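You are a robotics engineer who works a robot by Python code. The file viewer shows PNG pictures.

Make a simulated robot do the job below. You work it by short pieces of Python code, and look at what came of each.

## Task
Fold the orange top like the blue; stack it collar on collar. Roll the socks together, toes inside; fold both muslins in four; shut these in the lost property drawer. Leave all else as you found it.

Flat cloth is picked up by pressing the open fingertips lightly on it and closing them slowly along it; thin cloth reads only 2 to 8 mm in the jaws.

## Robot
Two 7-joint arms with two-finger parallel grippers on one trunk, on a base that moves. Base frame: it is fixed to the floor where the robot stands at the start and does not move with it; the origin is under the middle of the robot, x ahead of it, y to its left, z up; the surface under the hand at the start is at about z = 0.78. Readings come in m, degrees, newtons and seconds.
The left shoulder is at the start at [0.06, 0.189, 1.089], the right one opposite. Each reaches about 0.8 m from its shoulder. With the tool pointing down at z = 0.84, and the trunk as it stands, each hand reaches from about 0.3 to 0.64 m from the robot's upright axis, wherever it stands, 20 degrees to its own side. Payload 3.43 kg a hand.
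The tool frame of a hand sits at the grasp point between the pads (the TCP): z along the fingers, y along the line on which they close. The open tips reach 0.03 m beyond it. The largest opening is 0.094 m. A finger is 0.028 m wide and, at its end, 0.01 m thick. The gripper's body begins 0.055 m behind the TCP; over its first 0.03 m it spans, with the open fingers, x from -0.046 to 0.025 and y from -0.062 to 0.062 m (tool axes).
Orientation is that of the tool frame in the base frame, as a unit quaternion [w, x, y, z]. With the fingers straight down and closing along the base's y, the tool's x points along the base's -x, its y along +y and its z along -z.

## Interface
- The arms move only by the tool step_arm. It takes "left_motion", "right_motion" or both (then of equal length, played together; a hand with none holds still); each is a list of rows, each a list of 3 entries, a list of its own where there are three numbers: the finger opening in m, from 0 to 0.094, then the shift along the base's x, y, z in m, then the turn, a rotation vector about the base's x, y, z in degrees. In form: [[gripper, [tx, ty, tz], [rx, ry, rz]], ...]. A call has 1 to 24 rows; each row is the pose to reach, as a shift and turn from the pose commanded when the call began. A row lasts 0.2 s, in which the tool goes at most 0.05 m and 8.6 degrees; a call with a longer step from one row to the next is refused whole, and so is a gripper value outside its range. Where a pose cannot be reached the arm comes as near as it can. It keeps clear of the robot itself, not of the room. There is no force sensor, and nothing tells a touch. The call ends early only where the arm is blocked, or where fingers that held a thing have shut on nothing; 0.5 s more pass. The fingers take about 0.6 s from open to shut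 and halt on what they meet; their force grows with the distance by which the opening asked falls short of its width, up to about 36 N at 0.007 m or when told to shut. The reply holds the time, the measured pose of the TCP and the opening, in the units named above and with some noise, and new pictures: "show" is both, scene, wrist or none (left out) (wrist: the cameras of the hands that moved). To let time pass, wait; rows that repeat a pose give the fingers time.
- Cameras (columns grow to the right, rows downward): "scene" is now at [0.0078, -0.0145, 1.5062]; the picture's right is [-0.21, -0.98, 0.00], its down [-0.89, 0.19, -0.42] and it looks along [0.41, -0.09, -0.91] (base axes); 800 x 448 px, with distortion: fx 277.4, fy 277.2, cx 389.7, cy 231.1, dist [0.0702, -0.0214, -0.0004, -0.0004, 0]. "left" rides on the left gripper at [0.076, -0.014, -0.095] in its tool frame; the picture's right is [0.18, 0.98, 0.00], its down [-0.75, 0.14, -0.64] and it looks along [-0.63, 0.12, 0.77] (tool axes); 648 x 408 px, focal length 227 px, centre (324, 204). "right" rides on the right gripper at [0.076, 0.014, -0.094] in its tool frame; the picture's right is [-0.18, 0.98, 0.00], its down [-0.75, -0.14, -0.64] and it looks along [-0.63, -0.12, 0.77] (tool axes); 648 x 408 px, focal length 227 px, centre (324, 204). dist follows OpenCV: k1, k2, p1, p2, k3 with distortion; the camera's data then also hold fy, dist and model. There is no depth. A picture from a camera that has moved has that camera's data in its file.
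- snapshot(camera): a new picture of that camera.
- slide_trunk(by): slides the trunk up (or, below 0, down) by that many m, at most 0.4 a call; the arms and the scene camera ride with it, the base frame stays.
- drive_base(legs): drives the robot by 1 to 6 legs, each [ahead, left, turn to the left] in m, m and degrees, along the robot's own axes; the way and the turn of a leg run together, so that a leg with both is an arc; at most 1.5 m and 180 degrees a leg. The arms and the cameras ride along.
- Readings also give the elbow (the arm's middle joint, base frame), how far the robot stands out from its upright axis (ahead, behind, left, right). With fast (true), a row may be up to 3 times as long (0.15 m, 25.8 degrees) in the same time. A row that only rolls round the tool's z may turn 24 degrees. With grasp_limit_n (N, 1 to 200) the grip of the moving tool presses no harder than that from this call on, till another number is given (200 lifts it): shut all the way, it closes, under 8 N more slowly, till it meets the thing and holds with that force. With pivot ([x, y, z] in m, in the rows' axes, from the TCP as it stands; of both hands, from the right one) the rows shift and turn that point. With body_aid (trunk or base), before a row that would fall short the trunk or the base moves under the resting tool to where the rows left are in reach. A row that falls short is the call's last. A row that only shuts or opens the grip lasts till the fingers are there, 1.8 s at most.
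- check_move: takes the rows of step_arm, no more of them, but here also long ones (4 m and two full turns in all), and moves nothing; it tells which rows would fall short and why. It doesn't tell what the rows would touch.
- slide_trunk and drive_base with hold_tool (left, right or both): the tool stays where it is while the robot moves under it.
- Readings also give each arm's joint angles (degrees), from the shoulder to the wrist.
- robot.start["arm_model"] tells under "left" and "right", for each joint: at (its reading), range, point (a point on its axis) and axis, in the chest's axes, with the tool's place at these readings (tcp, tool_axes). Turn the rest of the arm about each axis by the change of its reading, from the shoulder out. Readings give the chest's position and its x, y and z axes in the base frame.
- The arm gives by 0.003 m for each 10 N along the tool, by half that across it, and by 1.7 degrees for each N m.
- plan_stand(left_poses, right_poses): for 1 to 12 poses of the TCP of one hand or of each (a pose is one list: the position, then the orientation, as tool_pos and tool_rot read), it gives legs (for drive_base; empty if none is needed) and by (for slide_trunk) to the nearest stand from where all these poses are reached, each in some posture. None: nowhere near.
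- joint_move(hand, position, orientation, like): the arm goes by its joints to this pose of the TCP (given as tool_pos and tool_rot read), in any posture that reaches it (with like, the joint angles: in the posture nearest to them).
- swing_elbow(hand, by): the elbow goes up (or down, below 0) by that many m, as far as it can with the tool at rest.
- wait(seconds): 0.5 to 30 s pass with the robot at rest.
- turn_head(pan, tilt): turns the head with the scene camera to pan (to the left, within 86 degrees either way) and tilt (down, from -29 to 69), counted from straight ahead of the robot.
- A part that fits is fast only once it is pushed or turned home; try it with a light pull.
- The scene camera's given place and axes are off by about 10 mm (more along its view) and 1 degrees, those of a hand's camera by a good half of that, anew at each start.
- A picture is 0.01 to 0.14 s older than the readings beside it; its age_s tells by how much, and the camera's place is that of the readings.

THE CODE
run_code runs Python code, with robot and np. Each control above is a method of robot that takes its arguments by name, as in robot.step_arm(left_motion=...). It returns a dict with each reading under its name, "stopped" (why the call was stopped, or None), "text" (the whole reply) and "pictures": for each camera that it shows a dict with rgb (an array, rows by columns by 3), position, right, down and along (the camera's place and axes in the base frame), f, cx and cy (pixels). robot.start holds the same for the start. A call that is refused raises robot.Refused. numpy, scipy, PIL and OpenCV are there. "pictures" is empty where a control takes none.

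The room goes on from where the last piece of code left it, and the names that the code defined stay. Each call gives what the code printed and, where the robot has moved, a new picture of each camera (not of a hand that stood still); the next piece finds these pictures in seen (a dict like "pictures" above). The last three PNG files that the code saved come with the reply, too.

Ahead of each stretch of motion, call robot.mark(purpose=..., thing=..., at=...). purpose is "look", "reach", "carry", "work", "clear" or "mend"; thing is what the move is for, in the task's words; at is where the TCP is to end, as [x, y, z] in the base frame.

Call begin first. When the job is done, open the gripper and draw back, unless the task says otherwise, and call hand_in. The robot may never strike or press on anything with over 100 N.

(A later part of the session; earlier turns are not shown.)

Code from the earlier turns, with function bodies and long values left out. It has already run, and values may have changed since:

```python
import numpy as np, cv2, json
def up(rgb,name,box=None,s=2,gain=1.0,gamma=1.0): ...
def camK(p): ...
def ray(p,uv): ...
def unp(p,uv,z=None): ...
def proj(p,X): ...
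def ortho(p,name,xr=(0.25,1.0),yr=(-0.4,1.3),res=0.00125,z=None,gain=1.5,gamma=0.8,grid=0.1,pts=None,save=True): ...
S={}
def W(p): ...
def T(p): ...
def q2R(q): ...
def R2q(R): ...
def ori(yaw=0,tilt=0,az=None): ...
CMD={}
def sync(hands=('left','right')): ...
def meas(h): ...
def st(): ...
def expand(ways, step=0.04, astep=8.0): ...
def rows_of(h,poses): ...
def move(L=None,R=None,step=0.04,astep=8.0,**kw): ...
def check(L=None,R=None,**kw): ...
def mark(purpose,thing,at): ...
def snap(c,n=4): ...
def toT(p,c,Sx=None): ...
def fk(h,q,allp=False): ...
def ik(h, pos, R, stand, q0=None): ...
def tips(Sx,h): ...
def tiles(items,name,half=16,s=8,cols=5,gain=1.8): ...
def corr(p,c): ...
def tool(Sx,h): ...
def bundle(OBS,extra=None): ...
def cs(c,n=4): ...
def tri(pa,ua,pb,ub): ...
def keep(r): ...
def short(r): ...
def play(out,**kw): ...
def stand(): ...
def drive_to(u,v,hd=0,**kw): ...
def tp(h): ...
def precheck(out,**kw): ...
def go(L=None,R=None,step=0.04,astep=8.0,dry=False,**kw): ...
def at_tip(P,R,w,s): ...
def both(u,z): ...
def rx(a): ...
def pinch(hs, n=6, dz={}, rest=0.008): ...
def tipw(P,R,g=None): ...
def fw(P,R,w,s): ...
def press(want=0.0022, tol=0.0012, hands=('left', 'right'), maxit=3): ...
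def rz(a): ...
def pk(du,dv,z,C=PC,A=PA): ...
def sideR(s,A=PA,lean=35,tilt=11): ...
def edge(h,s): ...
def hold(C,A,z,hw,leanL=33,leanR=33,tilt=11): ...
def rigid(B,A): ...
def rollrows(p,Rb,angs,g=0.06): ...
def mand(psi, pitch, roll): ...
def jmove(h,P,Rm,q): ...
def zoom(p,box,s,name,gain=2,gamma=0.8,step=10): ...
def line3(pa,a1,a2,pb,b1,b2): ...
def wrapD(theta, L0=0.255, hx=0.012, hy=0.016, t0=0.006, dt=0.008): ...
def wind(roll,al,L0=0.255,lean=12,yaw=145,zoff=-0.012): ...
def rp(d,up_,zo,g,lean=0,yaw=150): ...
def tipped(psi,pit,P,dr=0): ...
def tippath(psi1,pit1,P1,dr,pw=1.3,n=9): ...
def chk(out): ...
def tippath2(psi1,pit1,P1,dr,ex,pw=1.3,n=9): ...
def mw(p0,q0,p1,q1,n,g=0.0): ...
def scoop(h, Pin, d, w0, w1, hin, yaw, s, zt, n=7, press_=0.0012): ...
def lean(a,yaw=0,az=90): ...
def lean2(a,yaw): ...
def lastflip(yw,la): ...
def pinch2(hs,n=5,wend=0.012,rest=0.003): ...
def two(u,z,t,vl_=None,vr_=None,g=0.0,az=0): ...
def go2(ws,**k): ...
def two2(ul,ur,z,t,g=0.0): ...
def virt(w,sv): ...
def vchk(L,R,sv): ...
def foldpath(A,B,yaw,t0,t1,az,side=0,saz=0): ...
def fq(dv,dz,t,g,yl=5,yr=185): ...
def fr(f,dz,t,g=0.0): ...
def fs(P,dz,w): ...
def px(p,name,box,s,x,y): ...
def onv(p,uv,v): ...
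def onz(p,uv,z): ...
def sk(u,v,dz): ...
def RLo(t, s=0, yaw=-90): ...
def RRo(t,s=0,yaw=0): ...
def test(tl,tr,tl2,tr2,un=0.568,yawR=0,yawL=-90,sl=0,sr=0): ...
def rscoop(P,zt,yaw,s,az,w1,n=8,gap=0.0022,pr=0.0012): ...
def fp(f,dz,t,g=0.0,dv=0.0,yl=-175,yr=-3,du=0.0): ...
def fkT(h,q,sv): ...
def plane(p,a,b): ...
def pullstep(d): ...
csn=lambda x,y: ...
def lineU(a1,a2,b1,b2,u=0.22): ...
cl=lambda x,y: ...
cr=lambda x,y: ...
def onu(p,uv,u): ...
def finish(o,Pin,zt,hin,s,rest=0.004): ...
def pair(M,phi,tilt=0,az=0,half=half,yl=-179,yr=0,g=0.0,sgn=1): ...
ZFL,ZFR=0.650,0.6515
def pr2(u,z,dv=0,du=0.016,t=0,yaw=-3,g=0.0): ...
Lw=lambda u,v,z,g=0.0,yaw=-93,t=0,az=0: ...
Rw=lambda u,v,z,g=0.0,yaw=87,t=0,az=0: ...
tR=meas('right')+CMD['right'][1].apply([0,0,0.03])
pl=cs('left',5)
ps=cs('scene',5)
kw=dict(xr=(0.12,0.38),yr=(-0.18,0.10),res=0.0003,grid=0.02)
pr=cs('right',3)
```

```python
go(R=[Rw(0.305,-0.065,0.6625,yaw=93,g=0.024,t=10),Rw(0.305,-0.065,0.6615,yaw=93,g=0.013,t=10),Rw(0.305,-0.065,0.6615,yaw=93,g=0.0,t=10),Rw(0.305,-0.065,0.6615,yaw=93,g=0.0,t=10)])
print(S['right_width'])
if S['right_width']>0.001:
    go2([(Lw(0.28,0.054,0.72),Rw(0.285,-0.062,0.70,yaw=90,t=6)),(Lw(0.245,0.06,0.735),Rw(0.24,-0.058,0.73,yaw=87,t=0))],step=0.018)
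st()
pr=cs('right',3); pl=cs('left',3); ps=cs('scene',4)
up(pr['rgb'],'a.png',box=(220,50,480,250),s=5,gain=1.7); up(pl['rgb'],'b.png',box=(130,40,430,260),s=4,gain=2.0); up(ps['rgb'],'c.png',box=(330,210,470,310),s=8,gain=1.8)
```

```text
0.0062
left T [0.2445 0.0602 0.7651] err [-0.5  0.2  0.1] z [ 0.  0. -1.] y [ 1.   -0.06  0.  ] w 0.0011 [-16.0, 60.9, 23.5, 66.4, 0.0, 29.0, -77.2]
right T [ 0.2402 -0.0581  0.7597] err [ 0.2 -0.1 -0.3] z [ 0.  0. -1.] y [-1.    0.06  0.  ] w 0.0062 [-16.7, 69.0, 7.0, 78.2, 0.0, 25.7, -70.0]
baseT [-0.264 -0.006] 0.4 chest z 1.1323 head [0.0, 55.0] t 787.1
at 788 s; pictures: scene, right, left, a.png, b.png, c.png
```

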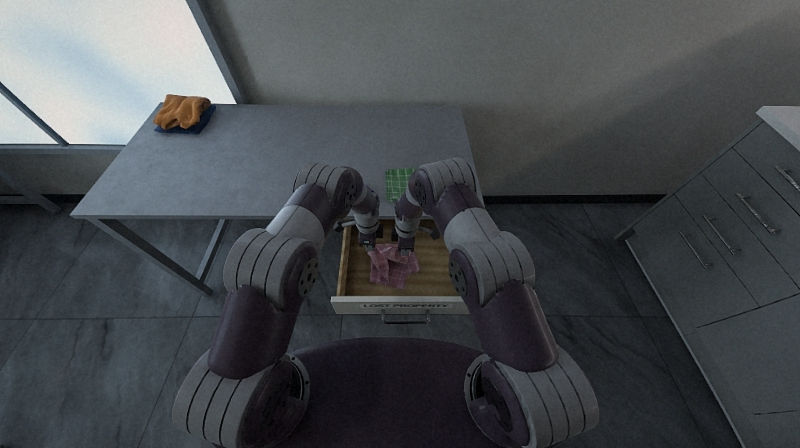

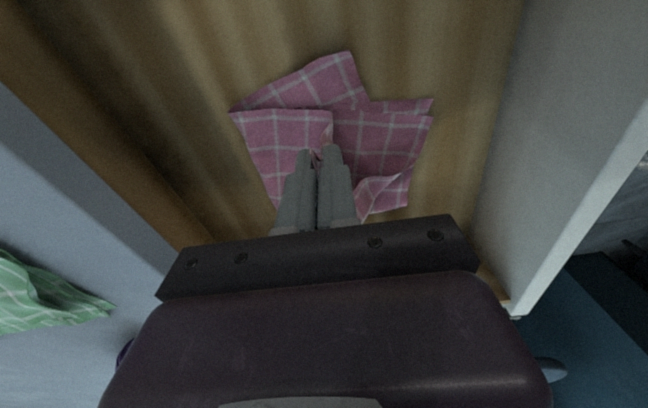

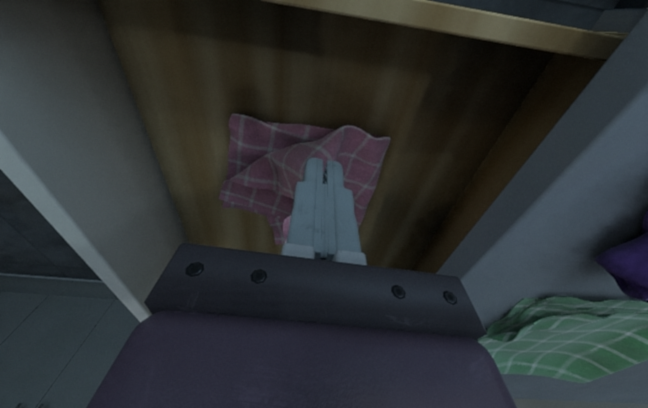

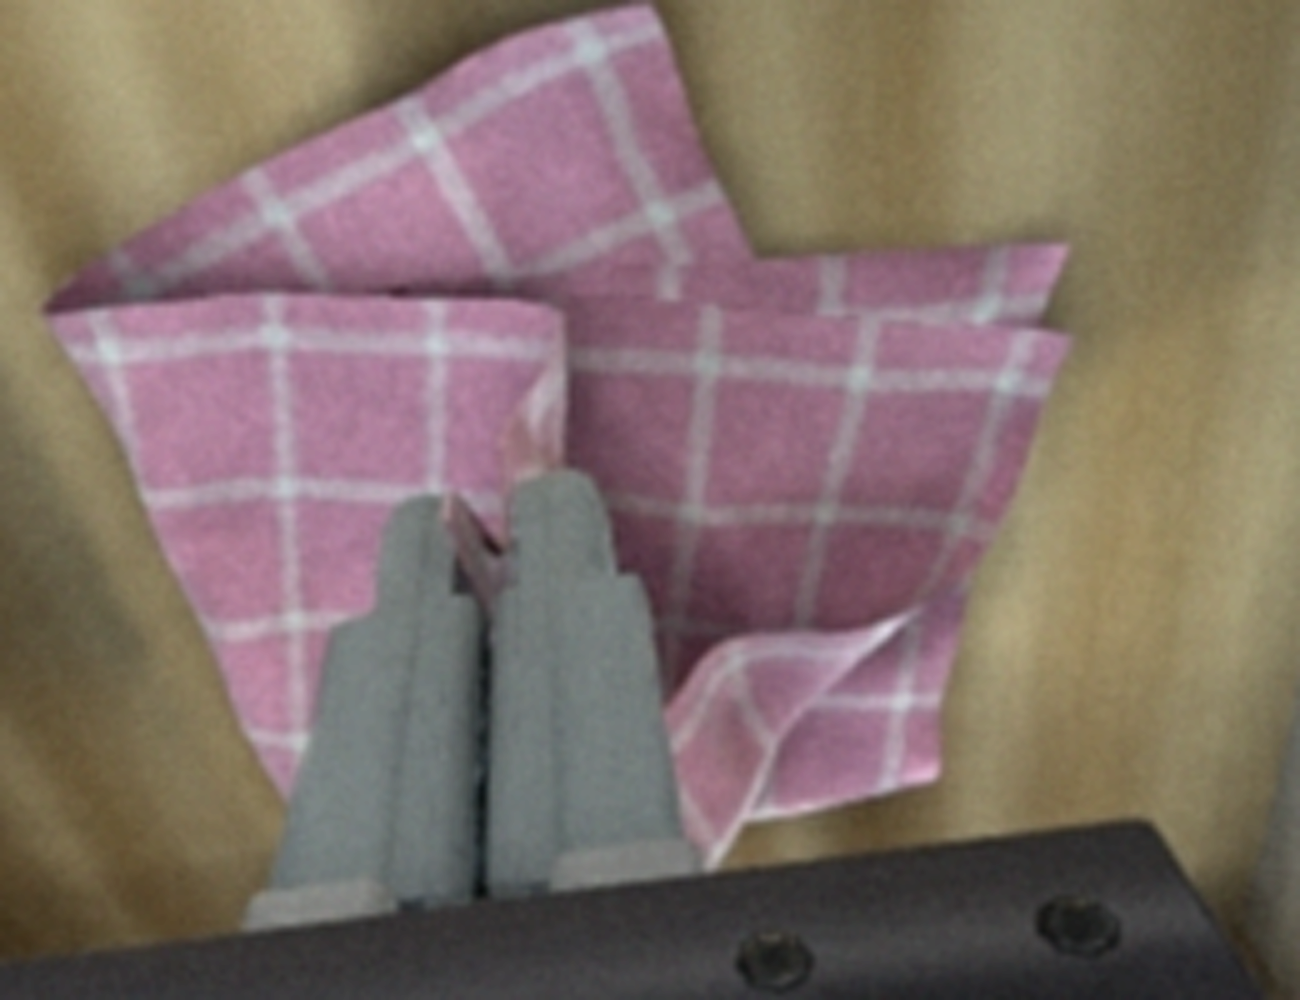

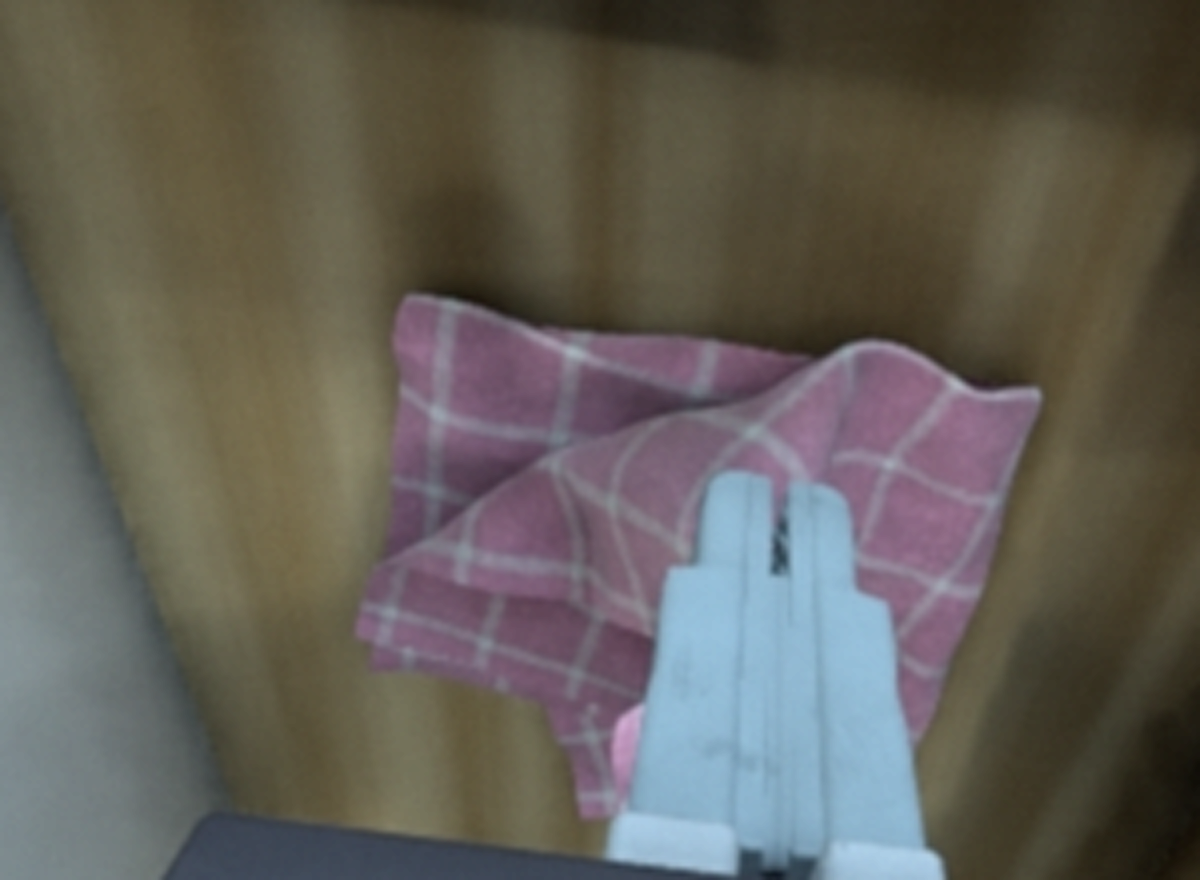

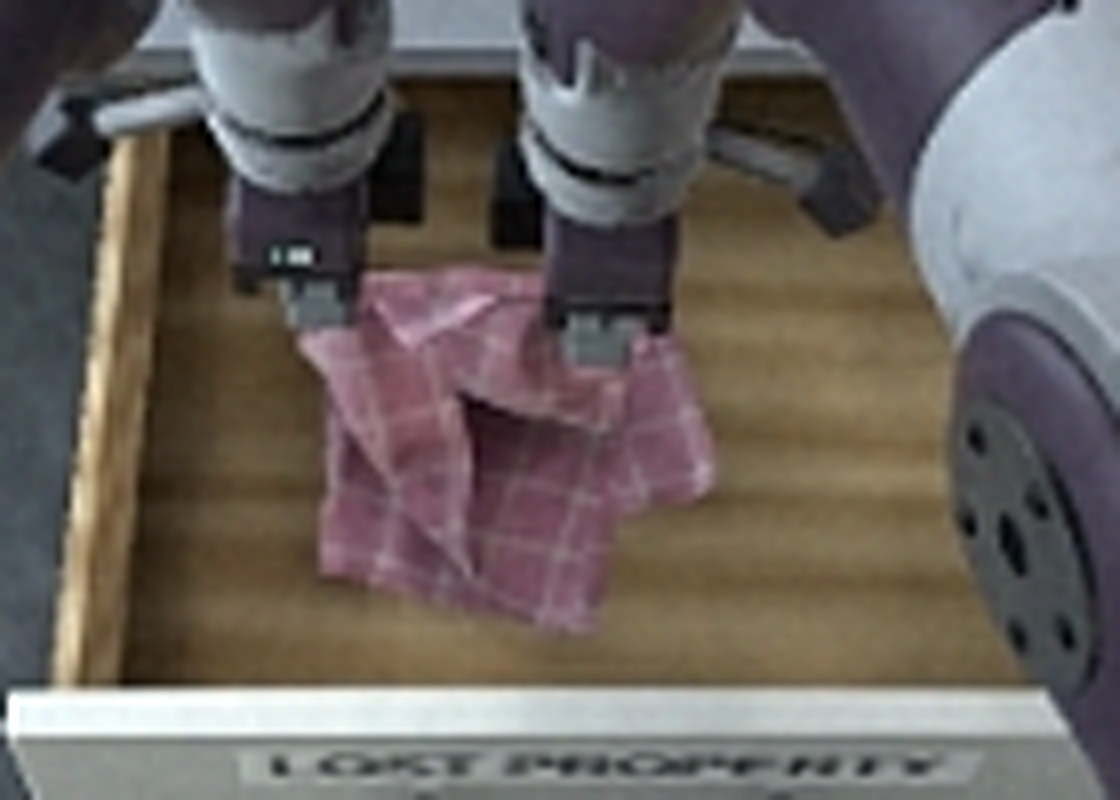

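```python
mark('mend','pink muslin',[0.165,-0.035,0.69])
go2([(Lw(0.212,0.073,0.715,yaw=-95),Rw(0.203,-0.045,0.712,yaw=85)),(Lw(0.185,0.084,0.68,yaw=-97),Rw(0.172,-0.034,0.678,yaw=83)),(Lw(0.178,0.086,0.662,yaw=-97),Rw(0.163,-0.032,0.661,yaw=83))],step=0.016)
st()
pr=cs('right',4); pl=cs('left',4); ps=cs('scene',4)
up(pr['rgb'],'a.png',box=(120,70,420,250),s=4,gain=1.7); up(pl['rgb'],'b.png',box=(230,60,530,270),s=4,gain=2.0); up(ps['rgb'],'c.png',box=(330,210,470,310),s=8,gain=1.8)
```

```text
left T [0.1775 0.0863 0.6914] err [-0.5  0.3 -0.6] z [-0. -0. -1.] y [ 0.99 -0.12 -0.  ] w 0.0011 [-14.9, 63.6, 32.0, 71.3, 0.5, 13.2, -82.5]
right T [ 0.1631 -0.0321  0.6907] err [ 0.1 -0.1 -0.3] z [-0. -0. -1.] y [-0.99  0.12  0.  ] w 0.0062 [-23.5, 72.2, 14.3, 82.6, -0.2, 10.9, -59.1]
baseT [-0.264 -0.006] 0.4 chest z 1.1323 head [0.0, 55.0] t 789.6
at 790 s; pictures: scene, right, left, a.png, b.png, c.png
```

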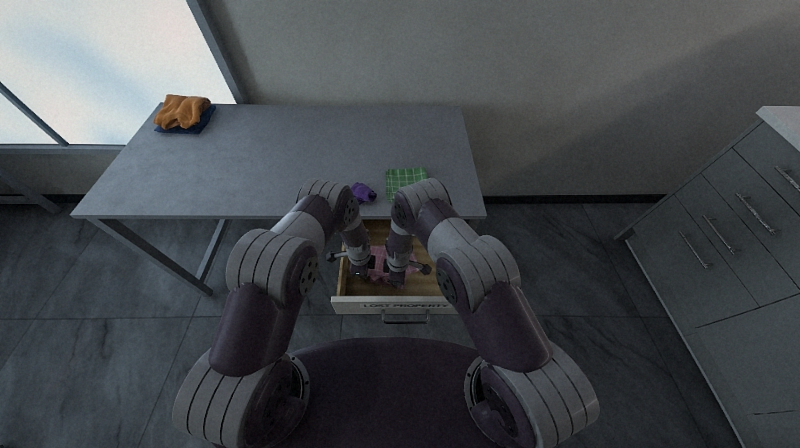

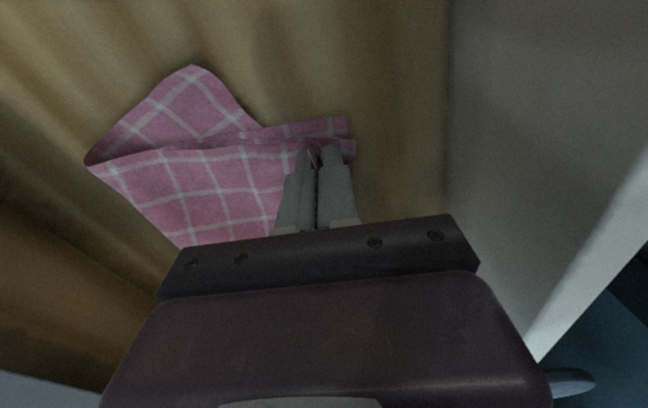

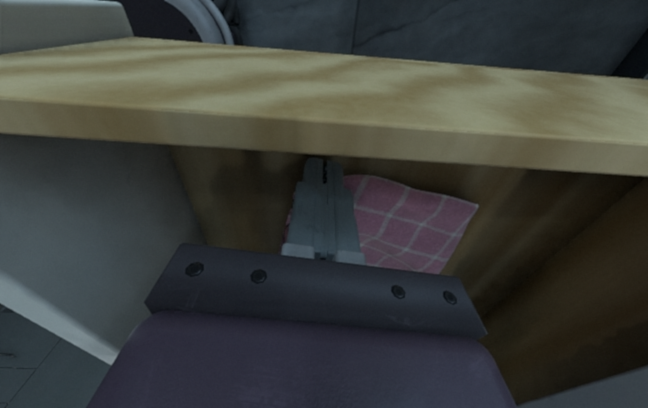

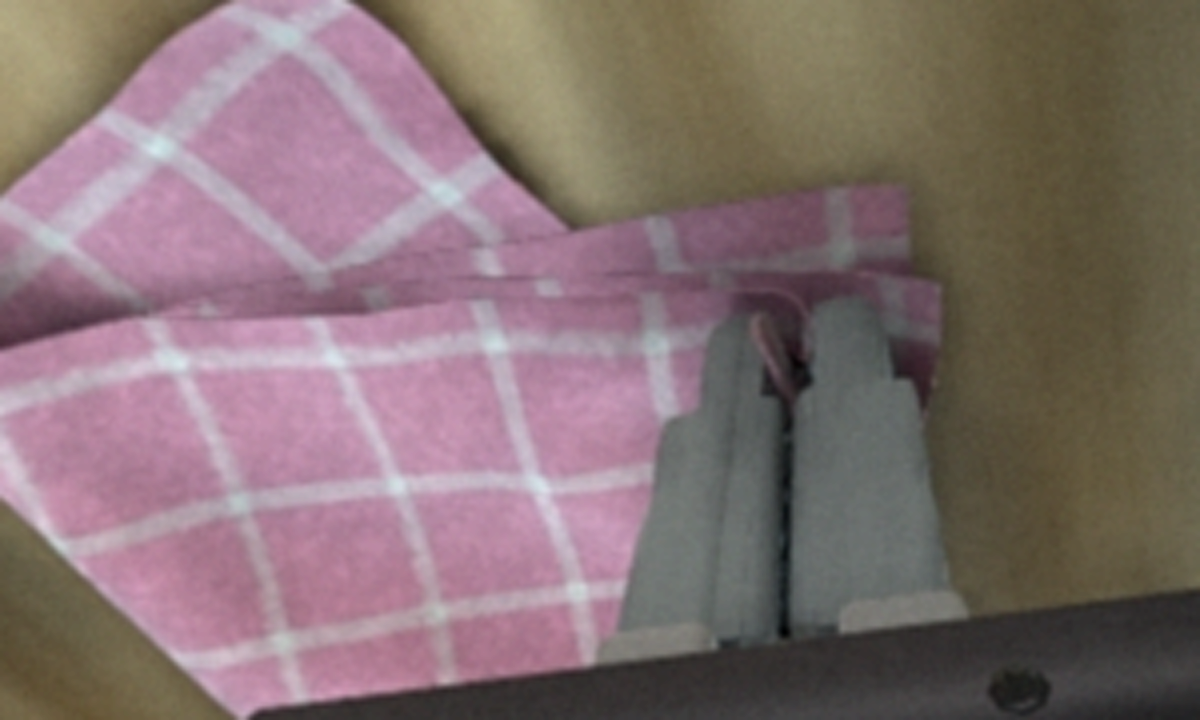

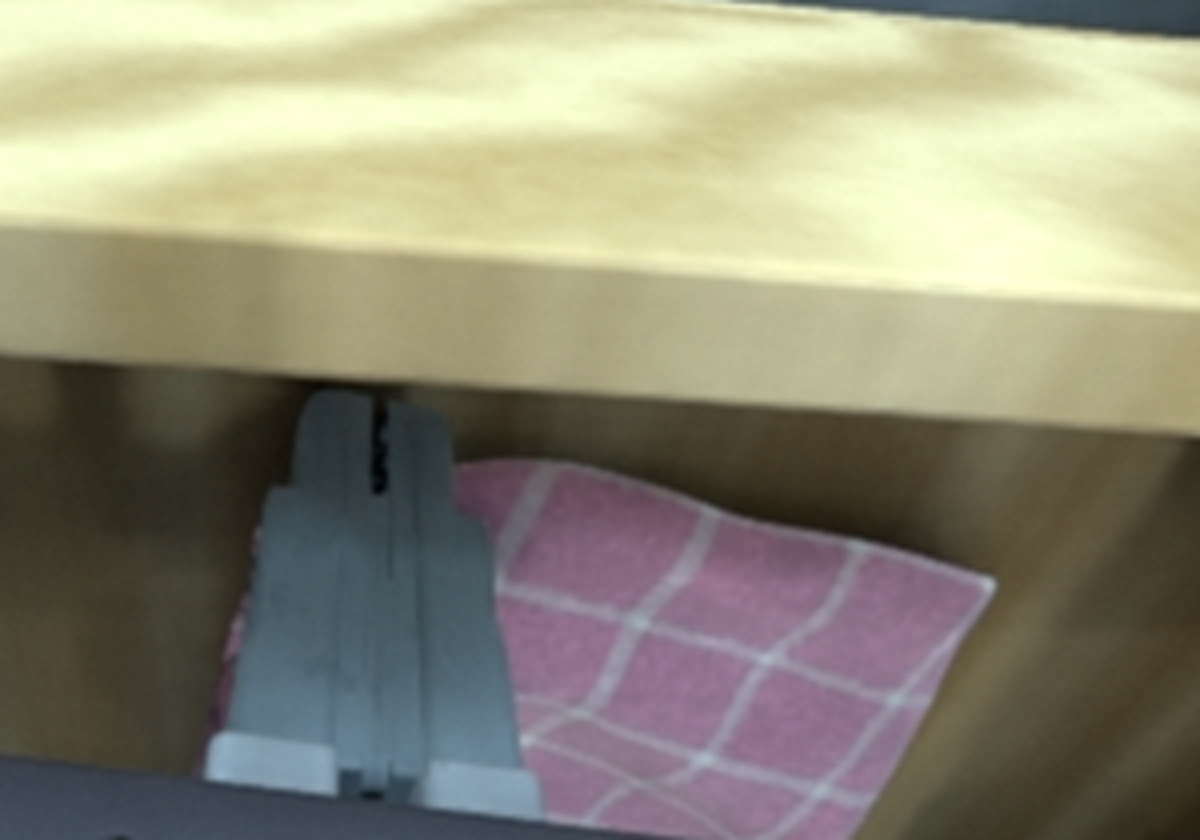

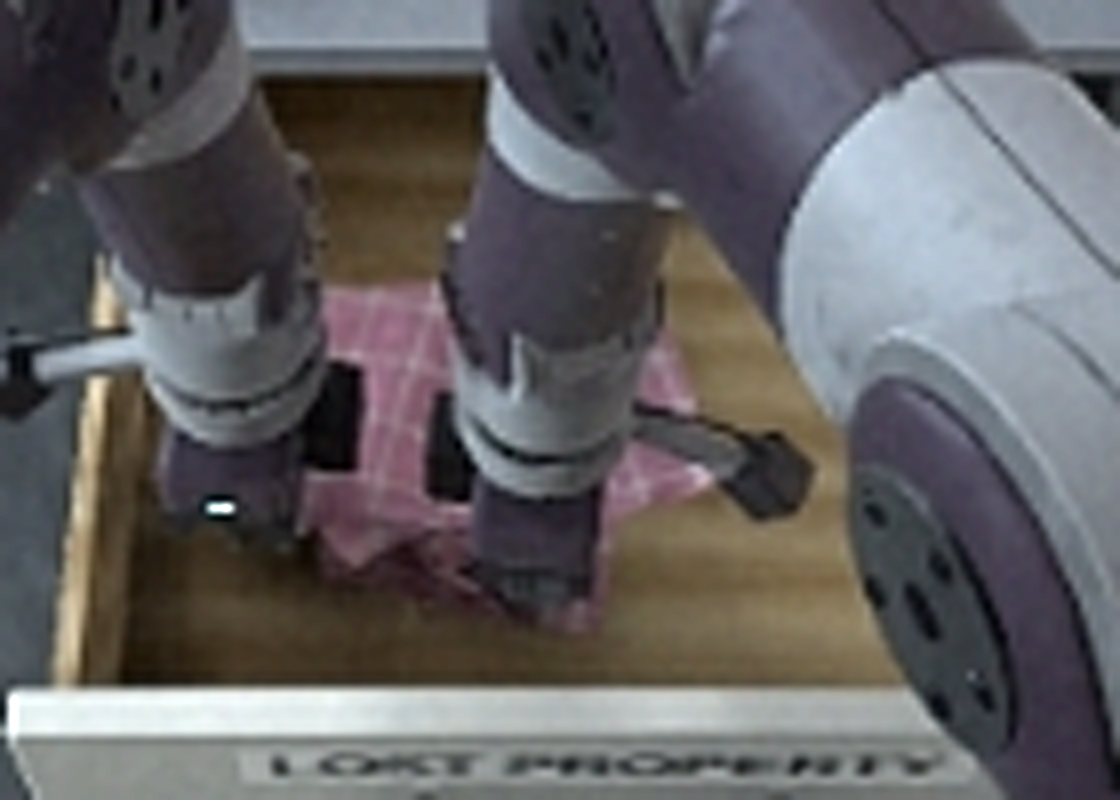

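```python
d7=np.array([np.cos(np.radians(-7)),np.sin(np.radians(-7)),0]); Pin=np.array([0.169,-0.034,0])
o,th=scoop('right',Pin,d7,0.038,0.012,0.0012,83,-1,ZFR,n=7,press_=0.0012); print(th)
Rb=ori(83,-3,-7); zp=ZFR+0.002
ways=[(at_tip([Pin[0],Pin[1],zp],Rb,0.006,-1),Rb,0.0),(at_tip([Pin[0],Pin[1],zp],Rb,0.02,-1),Rb,0.02),(at_tip([Pin[0],Pin[1],zp],Rb,0.038,-1),Rb,0.038),(at_tip([Pin[0],Pin[1],zp],Rb,0.038,-1),Rb,0.038),tuple(o[0])]
go(R=ways,step=[0.005,0.005,0.005,0.01,0.005],astep=4)
st()
pr=cs('right',4); up(pr['rgb'],'a.png',box=(220,80,440,250),s=5,gain=1.7)
```

```text
6.892102579346379
left T [0.1773 0.086  0.6924] err [-0.7  0.   0.4] z [-0. -0. -1.] y [ 0.99 -0.12 -0.  ] w 0.0011 [-14.9, 63.5, 32.0, 71.4, 0.5, 13.1, -82.5]
right T [ 0.1502 -0.0313  0.6829] err [1.6 0.2 1.2] z [ 0.06 -0.01 -1.  ] y [-0.99  0.12 -0.06] w 0.0383 [-25.2, 68.9, 22.1, 81.6, -20.3, 4.8, -37.4]
baseT [-0.264 -0.006] 0.4 chest z 1.1325 head [0.0, 55.0] t 795.0
at 795 s; pictures: scene, right, a.png
```

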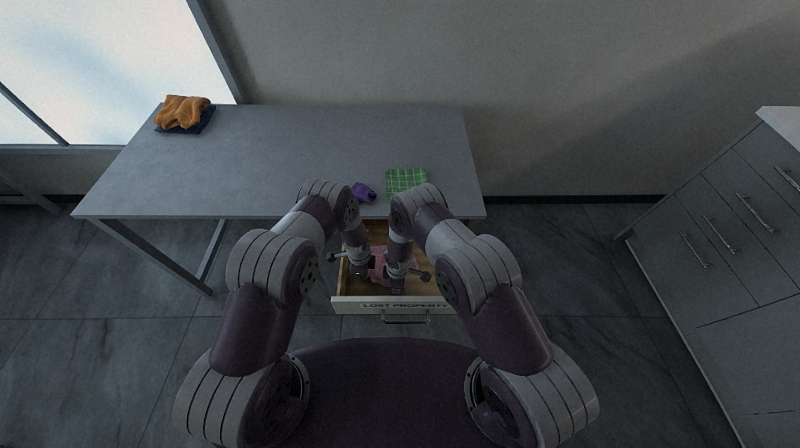

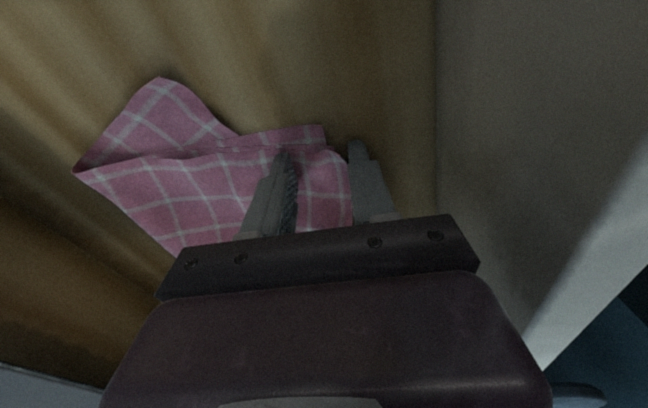

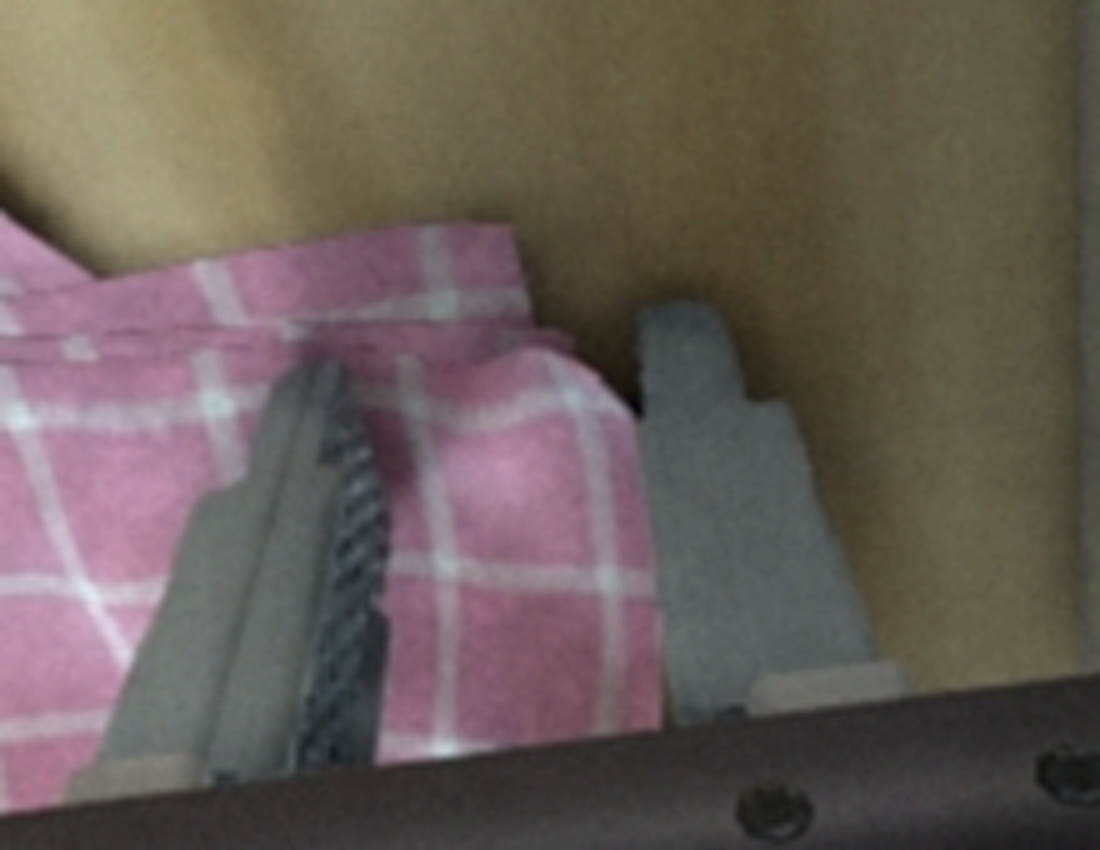

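```python
o,th=scoop('right',Pin,d7,0.038,0.012,0.0004,83,-1,ZFR,n=8,press_=0.0018)
play({'right':finish(o,Pin,ZFR,0.0004,-1,rest=0.004)})
print(S['right_width'])
if S['right_width']>0.001:
    go2([(Lw(0.184,0.085,0.675,yaw=-97),Rw(0.172,-0.033,0.672,yaw=83,t=2)),(Lw(0.198,0.083,0.70,yaw=-97),Rw(0.19,-0.035,0.70,yaw=83))],step=0.014)
st()
pr=cs('right',3); pl=cs('left',3); ps=cs('scene',4)
up(pr['rgb'],'a.png',box=(170,60,440,250),s=5,gain=1.7); up(ps['rgb'],'c.png',box=(330,210,470,310),s=8,gain=1.8)
```

```text
0.0089
left T [0.1977 0.0836 0.7304] err [-0.3  0.6  0.4] z [-0. -0. -1.] y [ 0.99 -0.12 -0.  ] w 0.0011 [-14.6, 58.8, 30.2, 73.0, 0.3, 18.0, -82.7]
right T [ 0.1902 -0.0351  0.7294] err [ 0.2 -0.1 -0.6] z [-0.  0. -1.] y [-0.99  0.12  0.  ] w 0.007 [-21.6, 69.8, 8.4, 85.6, 0.2, 16.2, -61.5]
baseT [-0.264 -0.006] 0.4 chest z 1.1324 head [0.0, 55.0] t 798.9
at 799 s; pictures: scene, right, left, a.png, c.png
```

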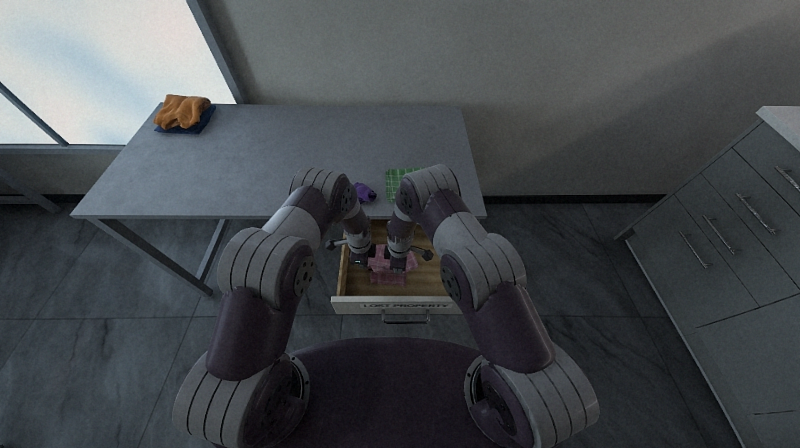

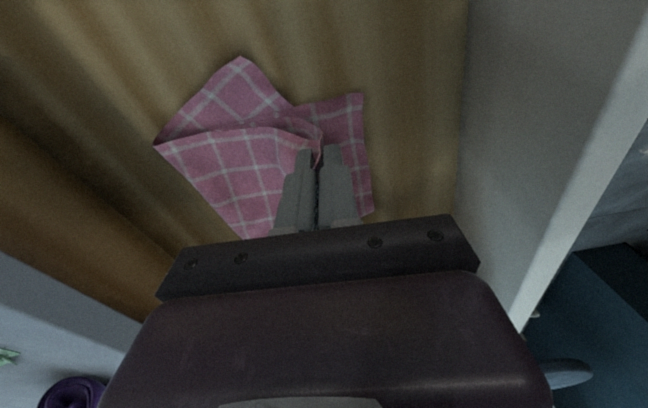

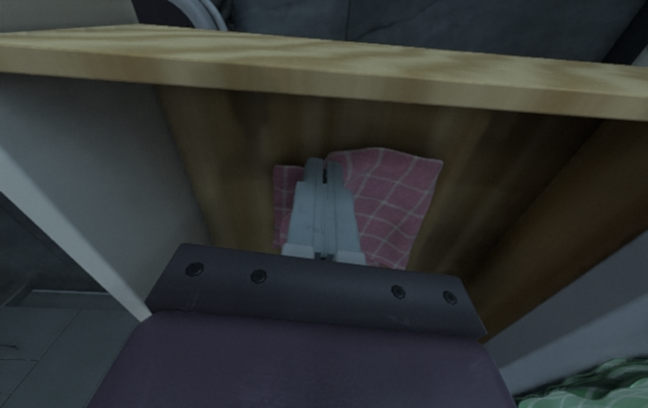

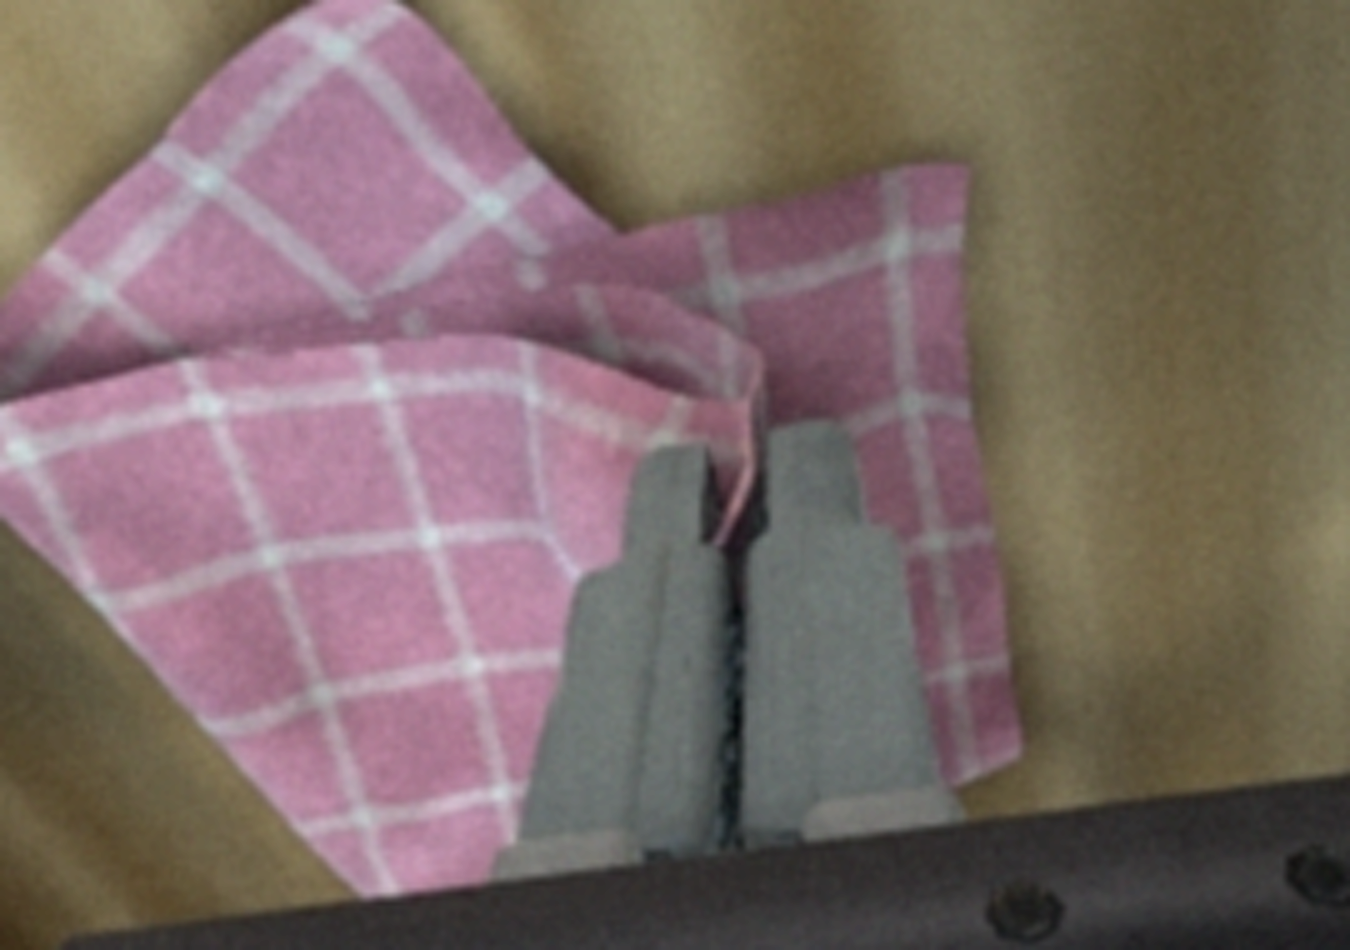

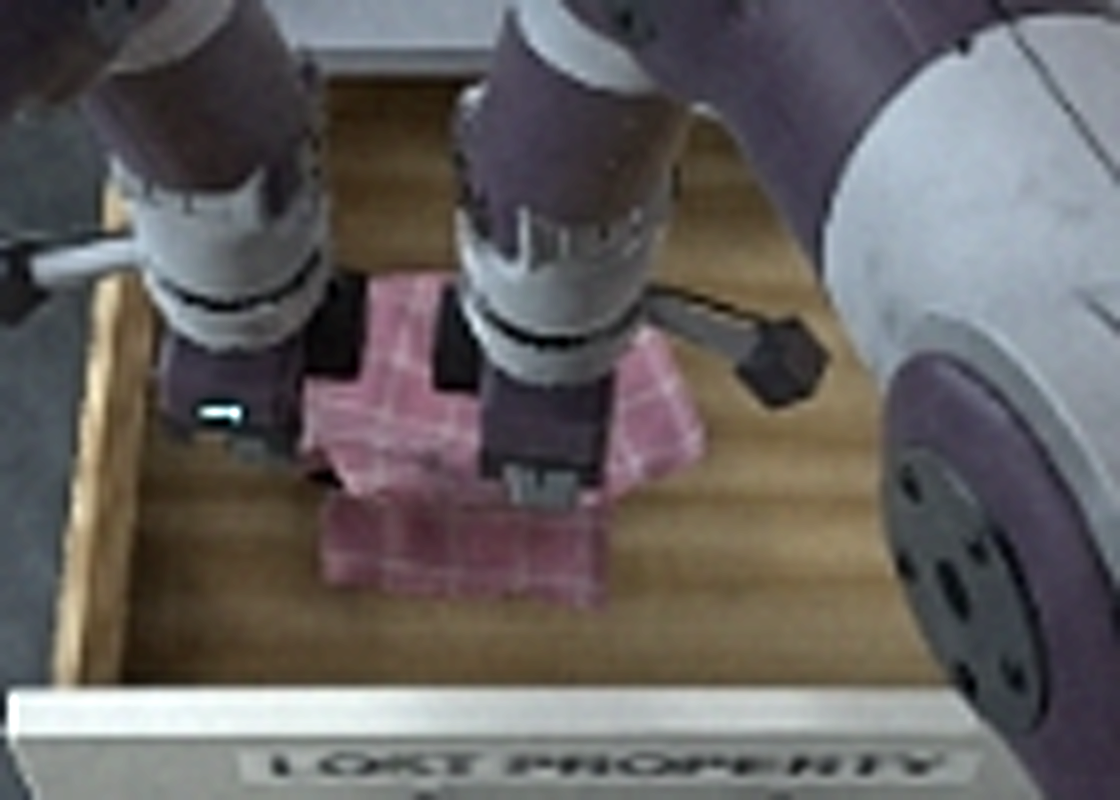

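```python
def pq(u,z,vc=0.02,du=0.004,yaw=0,t=0,g=0.0,sep=0.118):
    return (Lw(u+du/2,vc+sep/2,z-0.0005,g=g,yaw=-90+yaw,t=t),Rw(u-du/2,vc-sep/2,z+0.0005,g=g,yaw=90+yaw,t=t))
mark('mend','pink muslin',[0.20,0.0,0.97])
go2([pq(0.23,0.755,0.015,0.006,-4),pq(0.265,0.815,0.005,0.004,-2),pq(0.25,0.875,0.0,0.002),pq(0.215,0.92,0.0,0.0)],step=0.022)
st()
pr=cs('right',1); pl=cs('left',1); ps=cs('scene',2)
up(pr['rgb'],'a.png',box=(230,40,440,250),s=5,gain=1.5); up(pl['rgb'],'b.png',box=(220,40,430,250),s=5,gain=1.7); up(ps['rgb'],'c.png',box=(330,190,470,310),s=8,gain=1.8)
```

```text
left T [0.2142 0.0585 0.9497] err [-0.8 -0.5  0.2] z [ 0.01  0.   -1.  ] y [1.   0.   0.01] w 0.0011 [-17.3, 30.8, 22.3, 85.6, -0.1, 40.9, -72.7]
right T [ 0.2151 -0.0591  0.9507] err [ 0.1 -0.1  0.2] z [-0. -0. -1.] y [-1. -0.  0.] w 0.0067 [-17.5, 41.0, 2.2, 97.6, -0.2, 39.2, -72.1]
baseT [-0.264 -0.006] 0.4 chest z 1.1324 head [0.0, 55.0] t 802.2
at 802 s; pictures: scene, right, left, a.png, b.png, c.png
```

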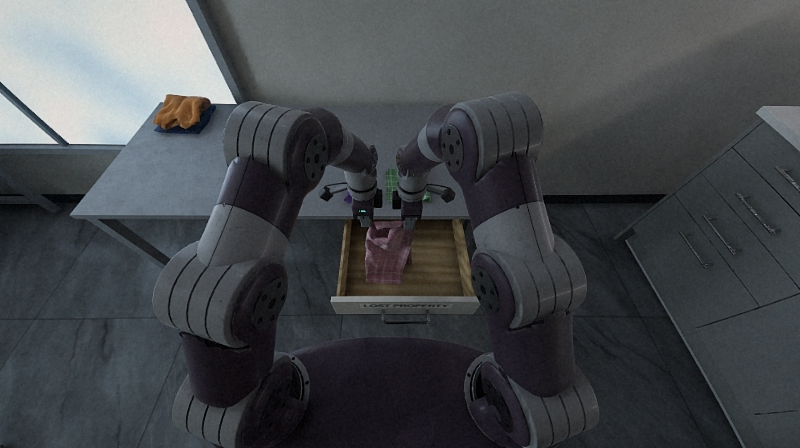

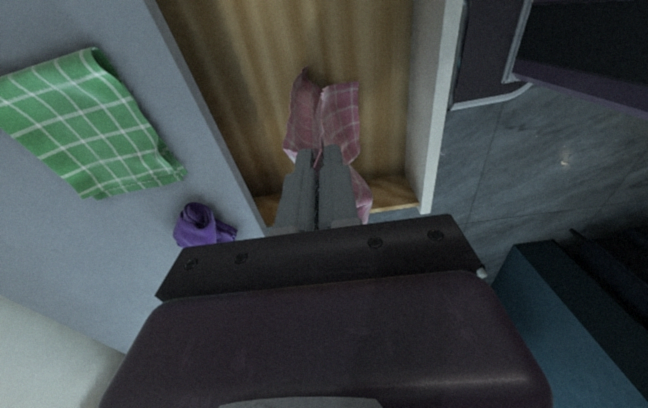

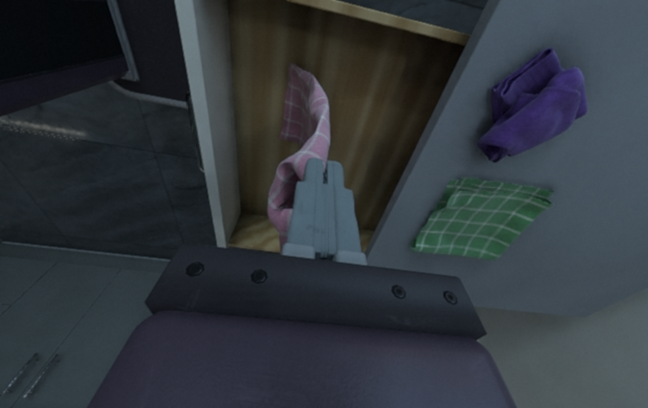

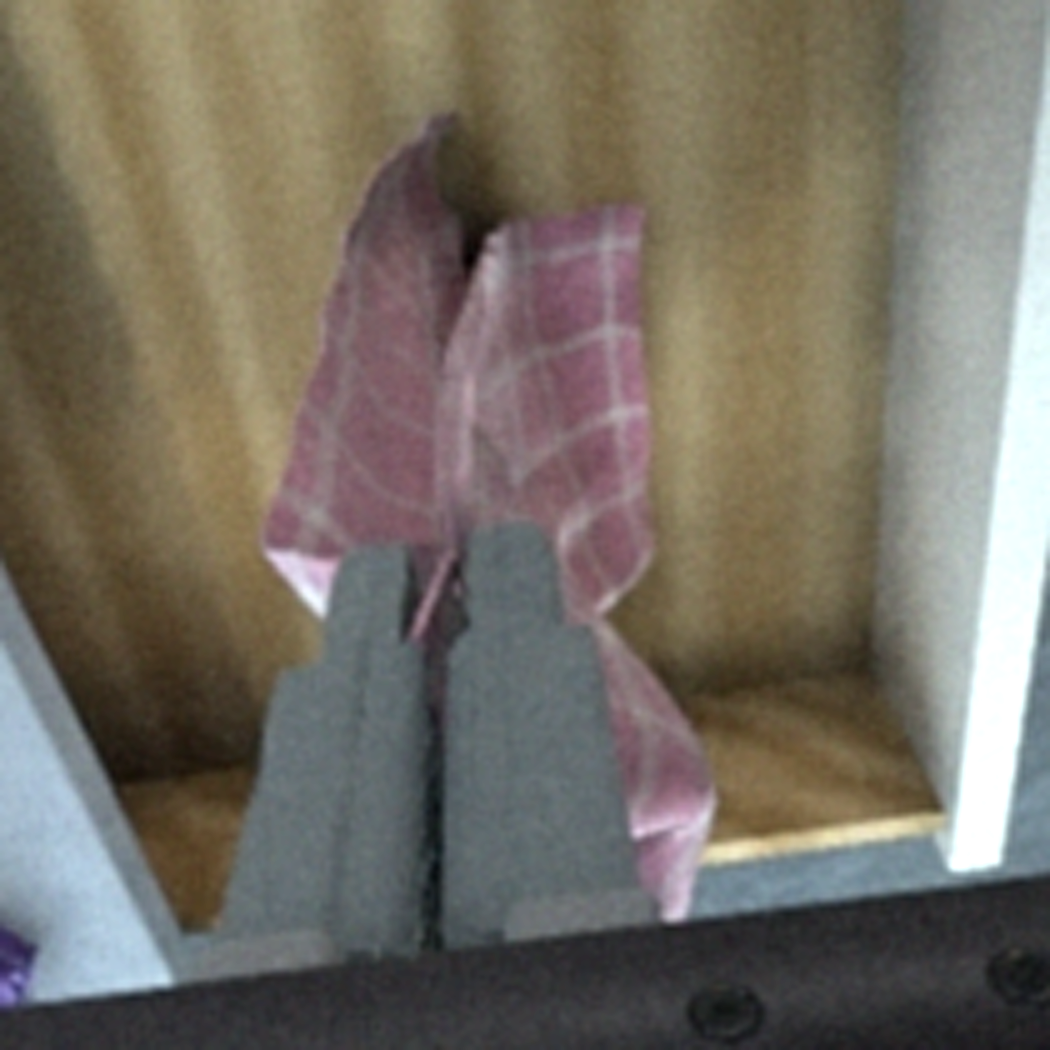

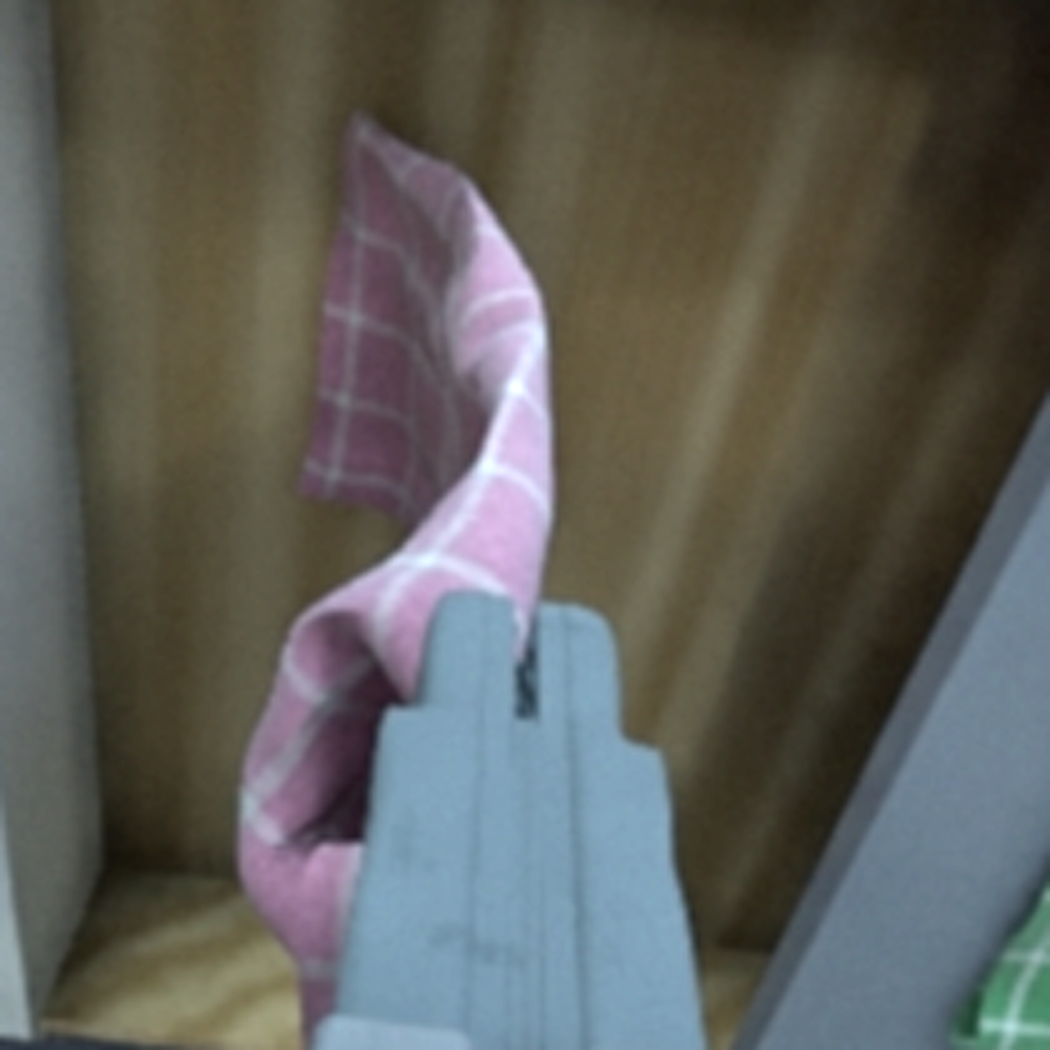

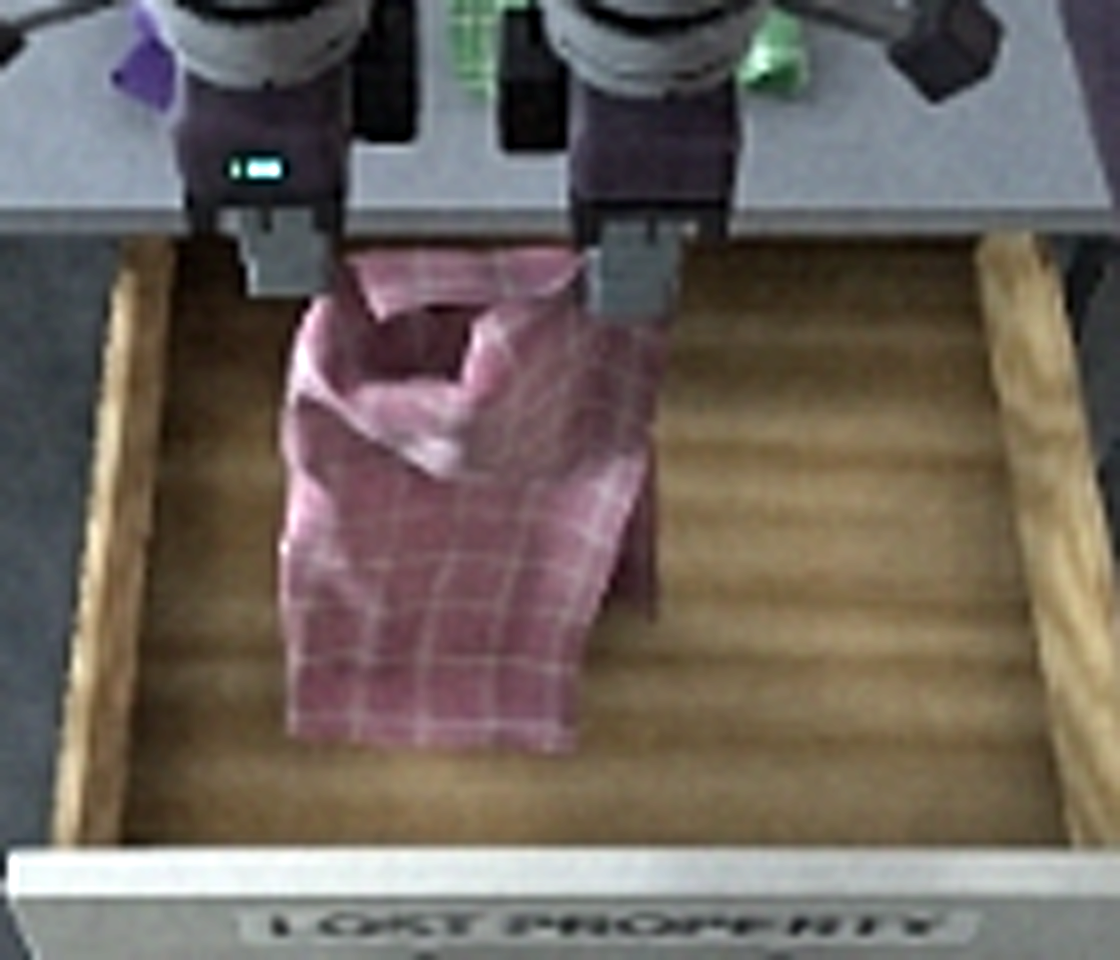

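```python
go2([pq(0.18,0.96,0.0,0.0),pq(0.15,1.00,0.0,0.0)],step=0.018)
st()
pr=cs('right',1); pl=cs('left',1); ps=cs('scene',1)
up(pr['rgb'],'a.png',box=(230,40,440,250),s=5,gain=1.5); up(pl['rgb'],'b.png',box=(220,40,430,250),s=5,gain=1.7); up(ps['rgb'],'c.png',box=(330,190,470,310),s=8,gain=1.8)
```

```text
left T [0.1493 0.0586 1.0305] err [-0.7 -0.4  1. ] z [ 0.01  0.   -1.  ] y [1.   0.   0.01] w 0.0011 [-20.1, 12.7, 21.8, 99.4, -0.1, 45.8, -69.9]
right T [ 0.1503 -0.0591  1.0305] err [ 0.3 -0.1  0. ] z [ 0. -0. -1.] y [-1. -0. -0.] w 0.007 [-20.6, 23.6, 1.6, 110.9, -0.2, 43.9, -69.1]
baseT [-0.264 -0.006] 0.4 chest z 1.1324 head [0.0, 55.0] t 805.2
at 805 s; pictures: scene, right, left, a.png, b.png, c.png
```

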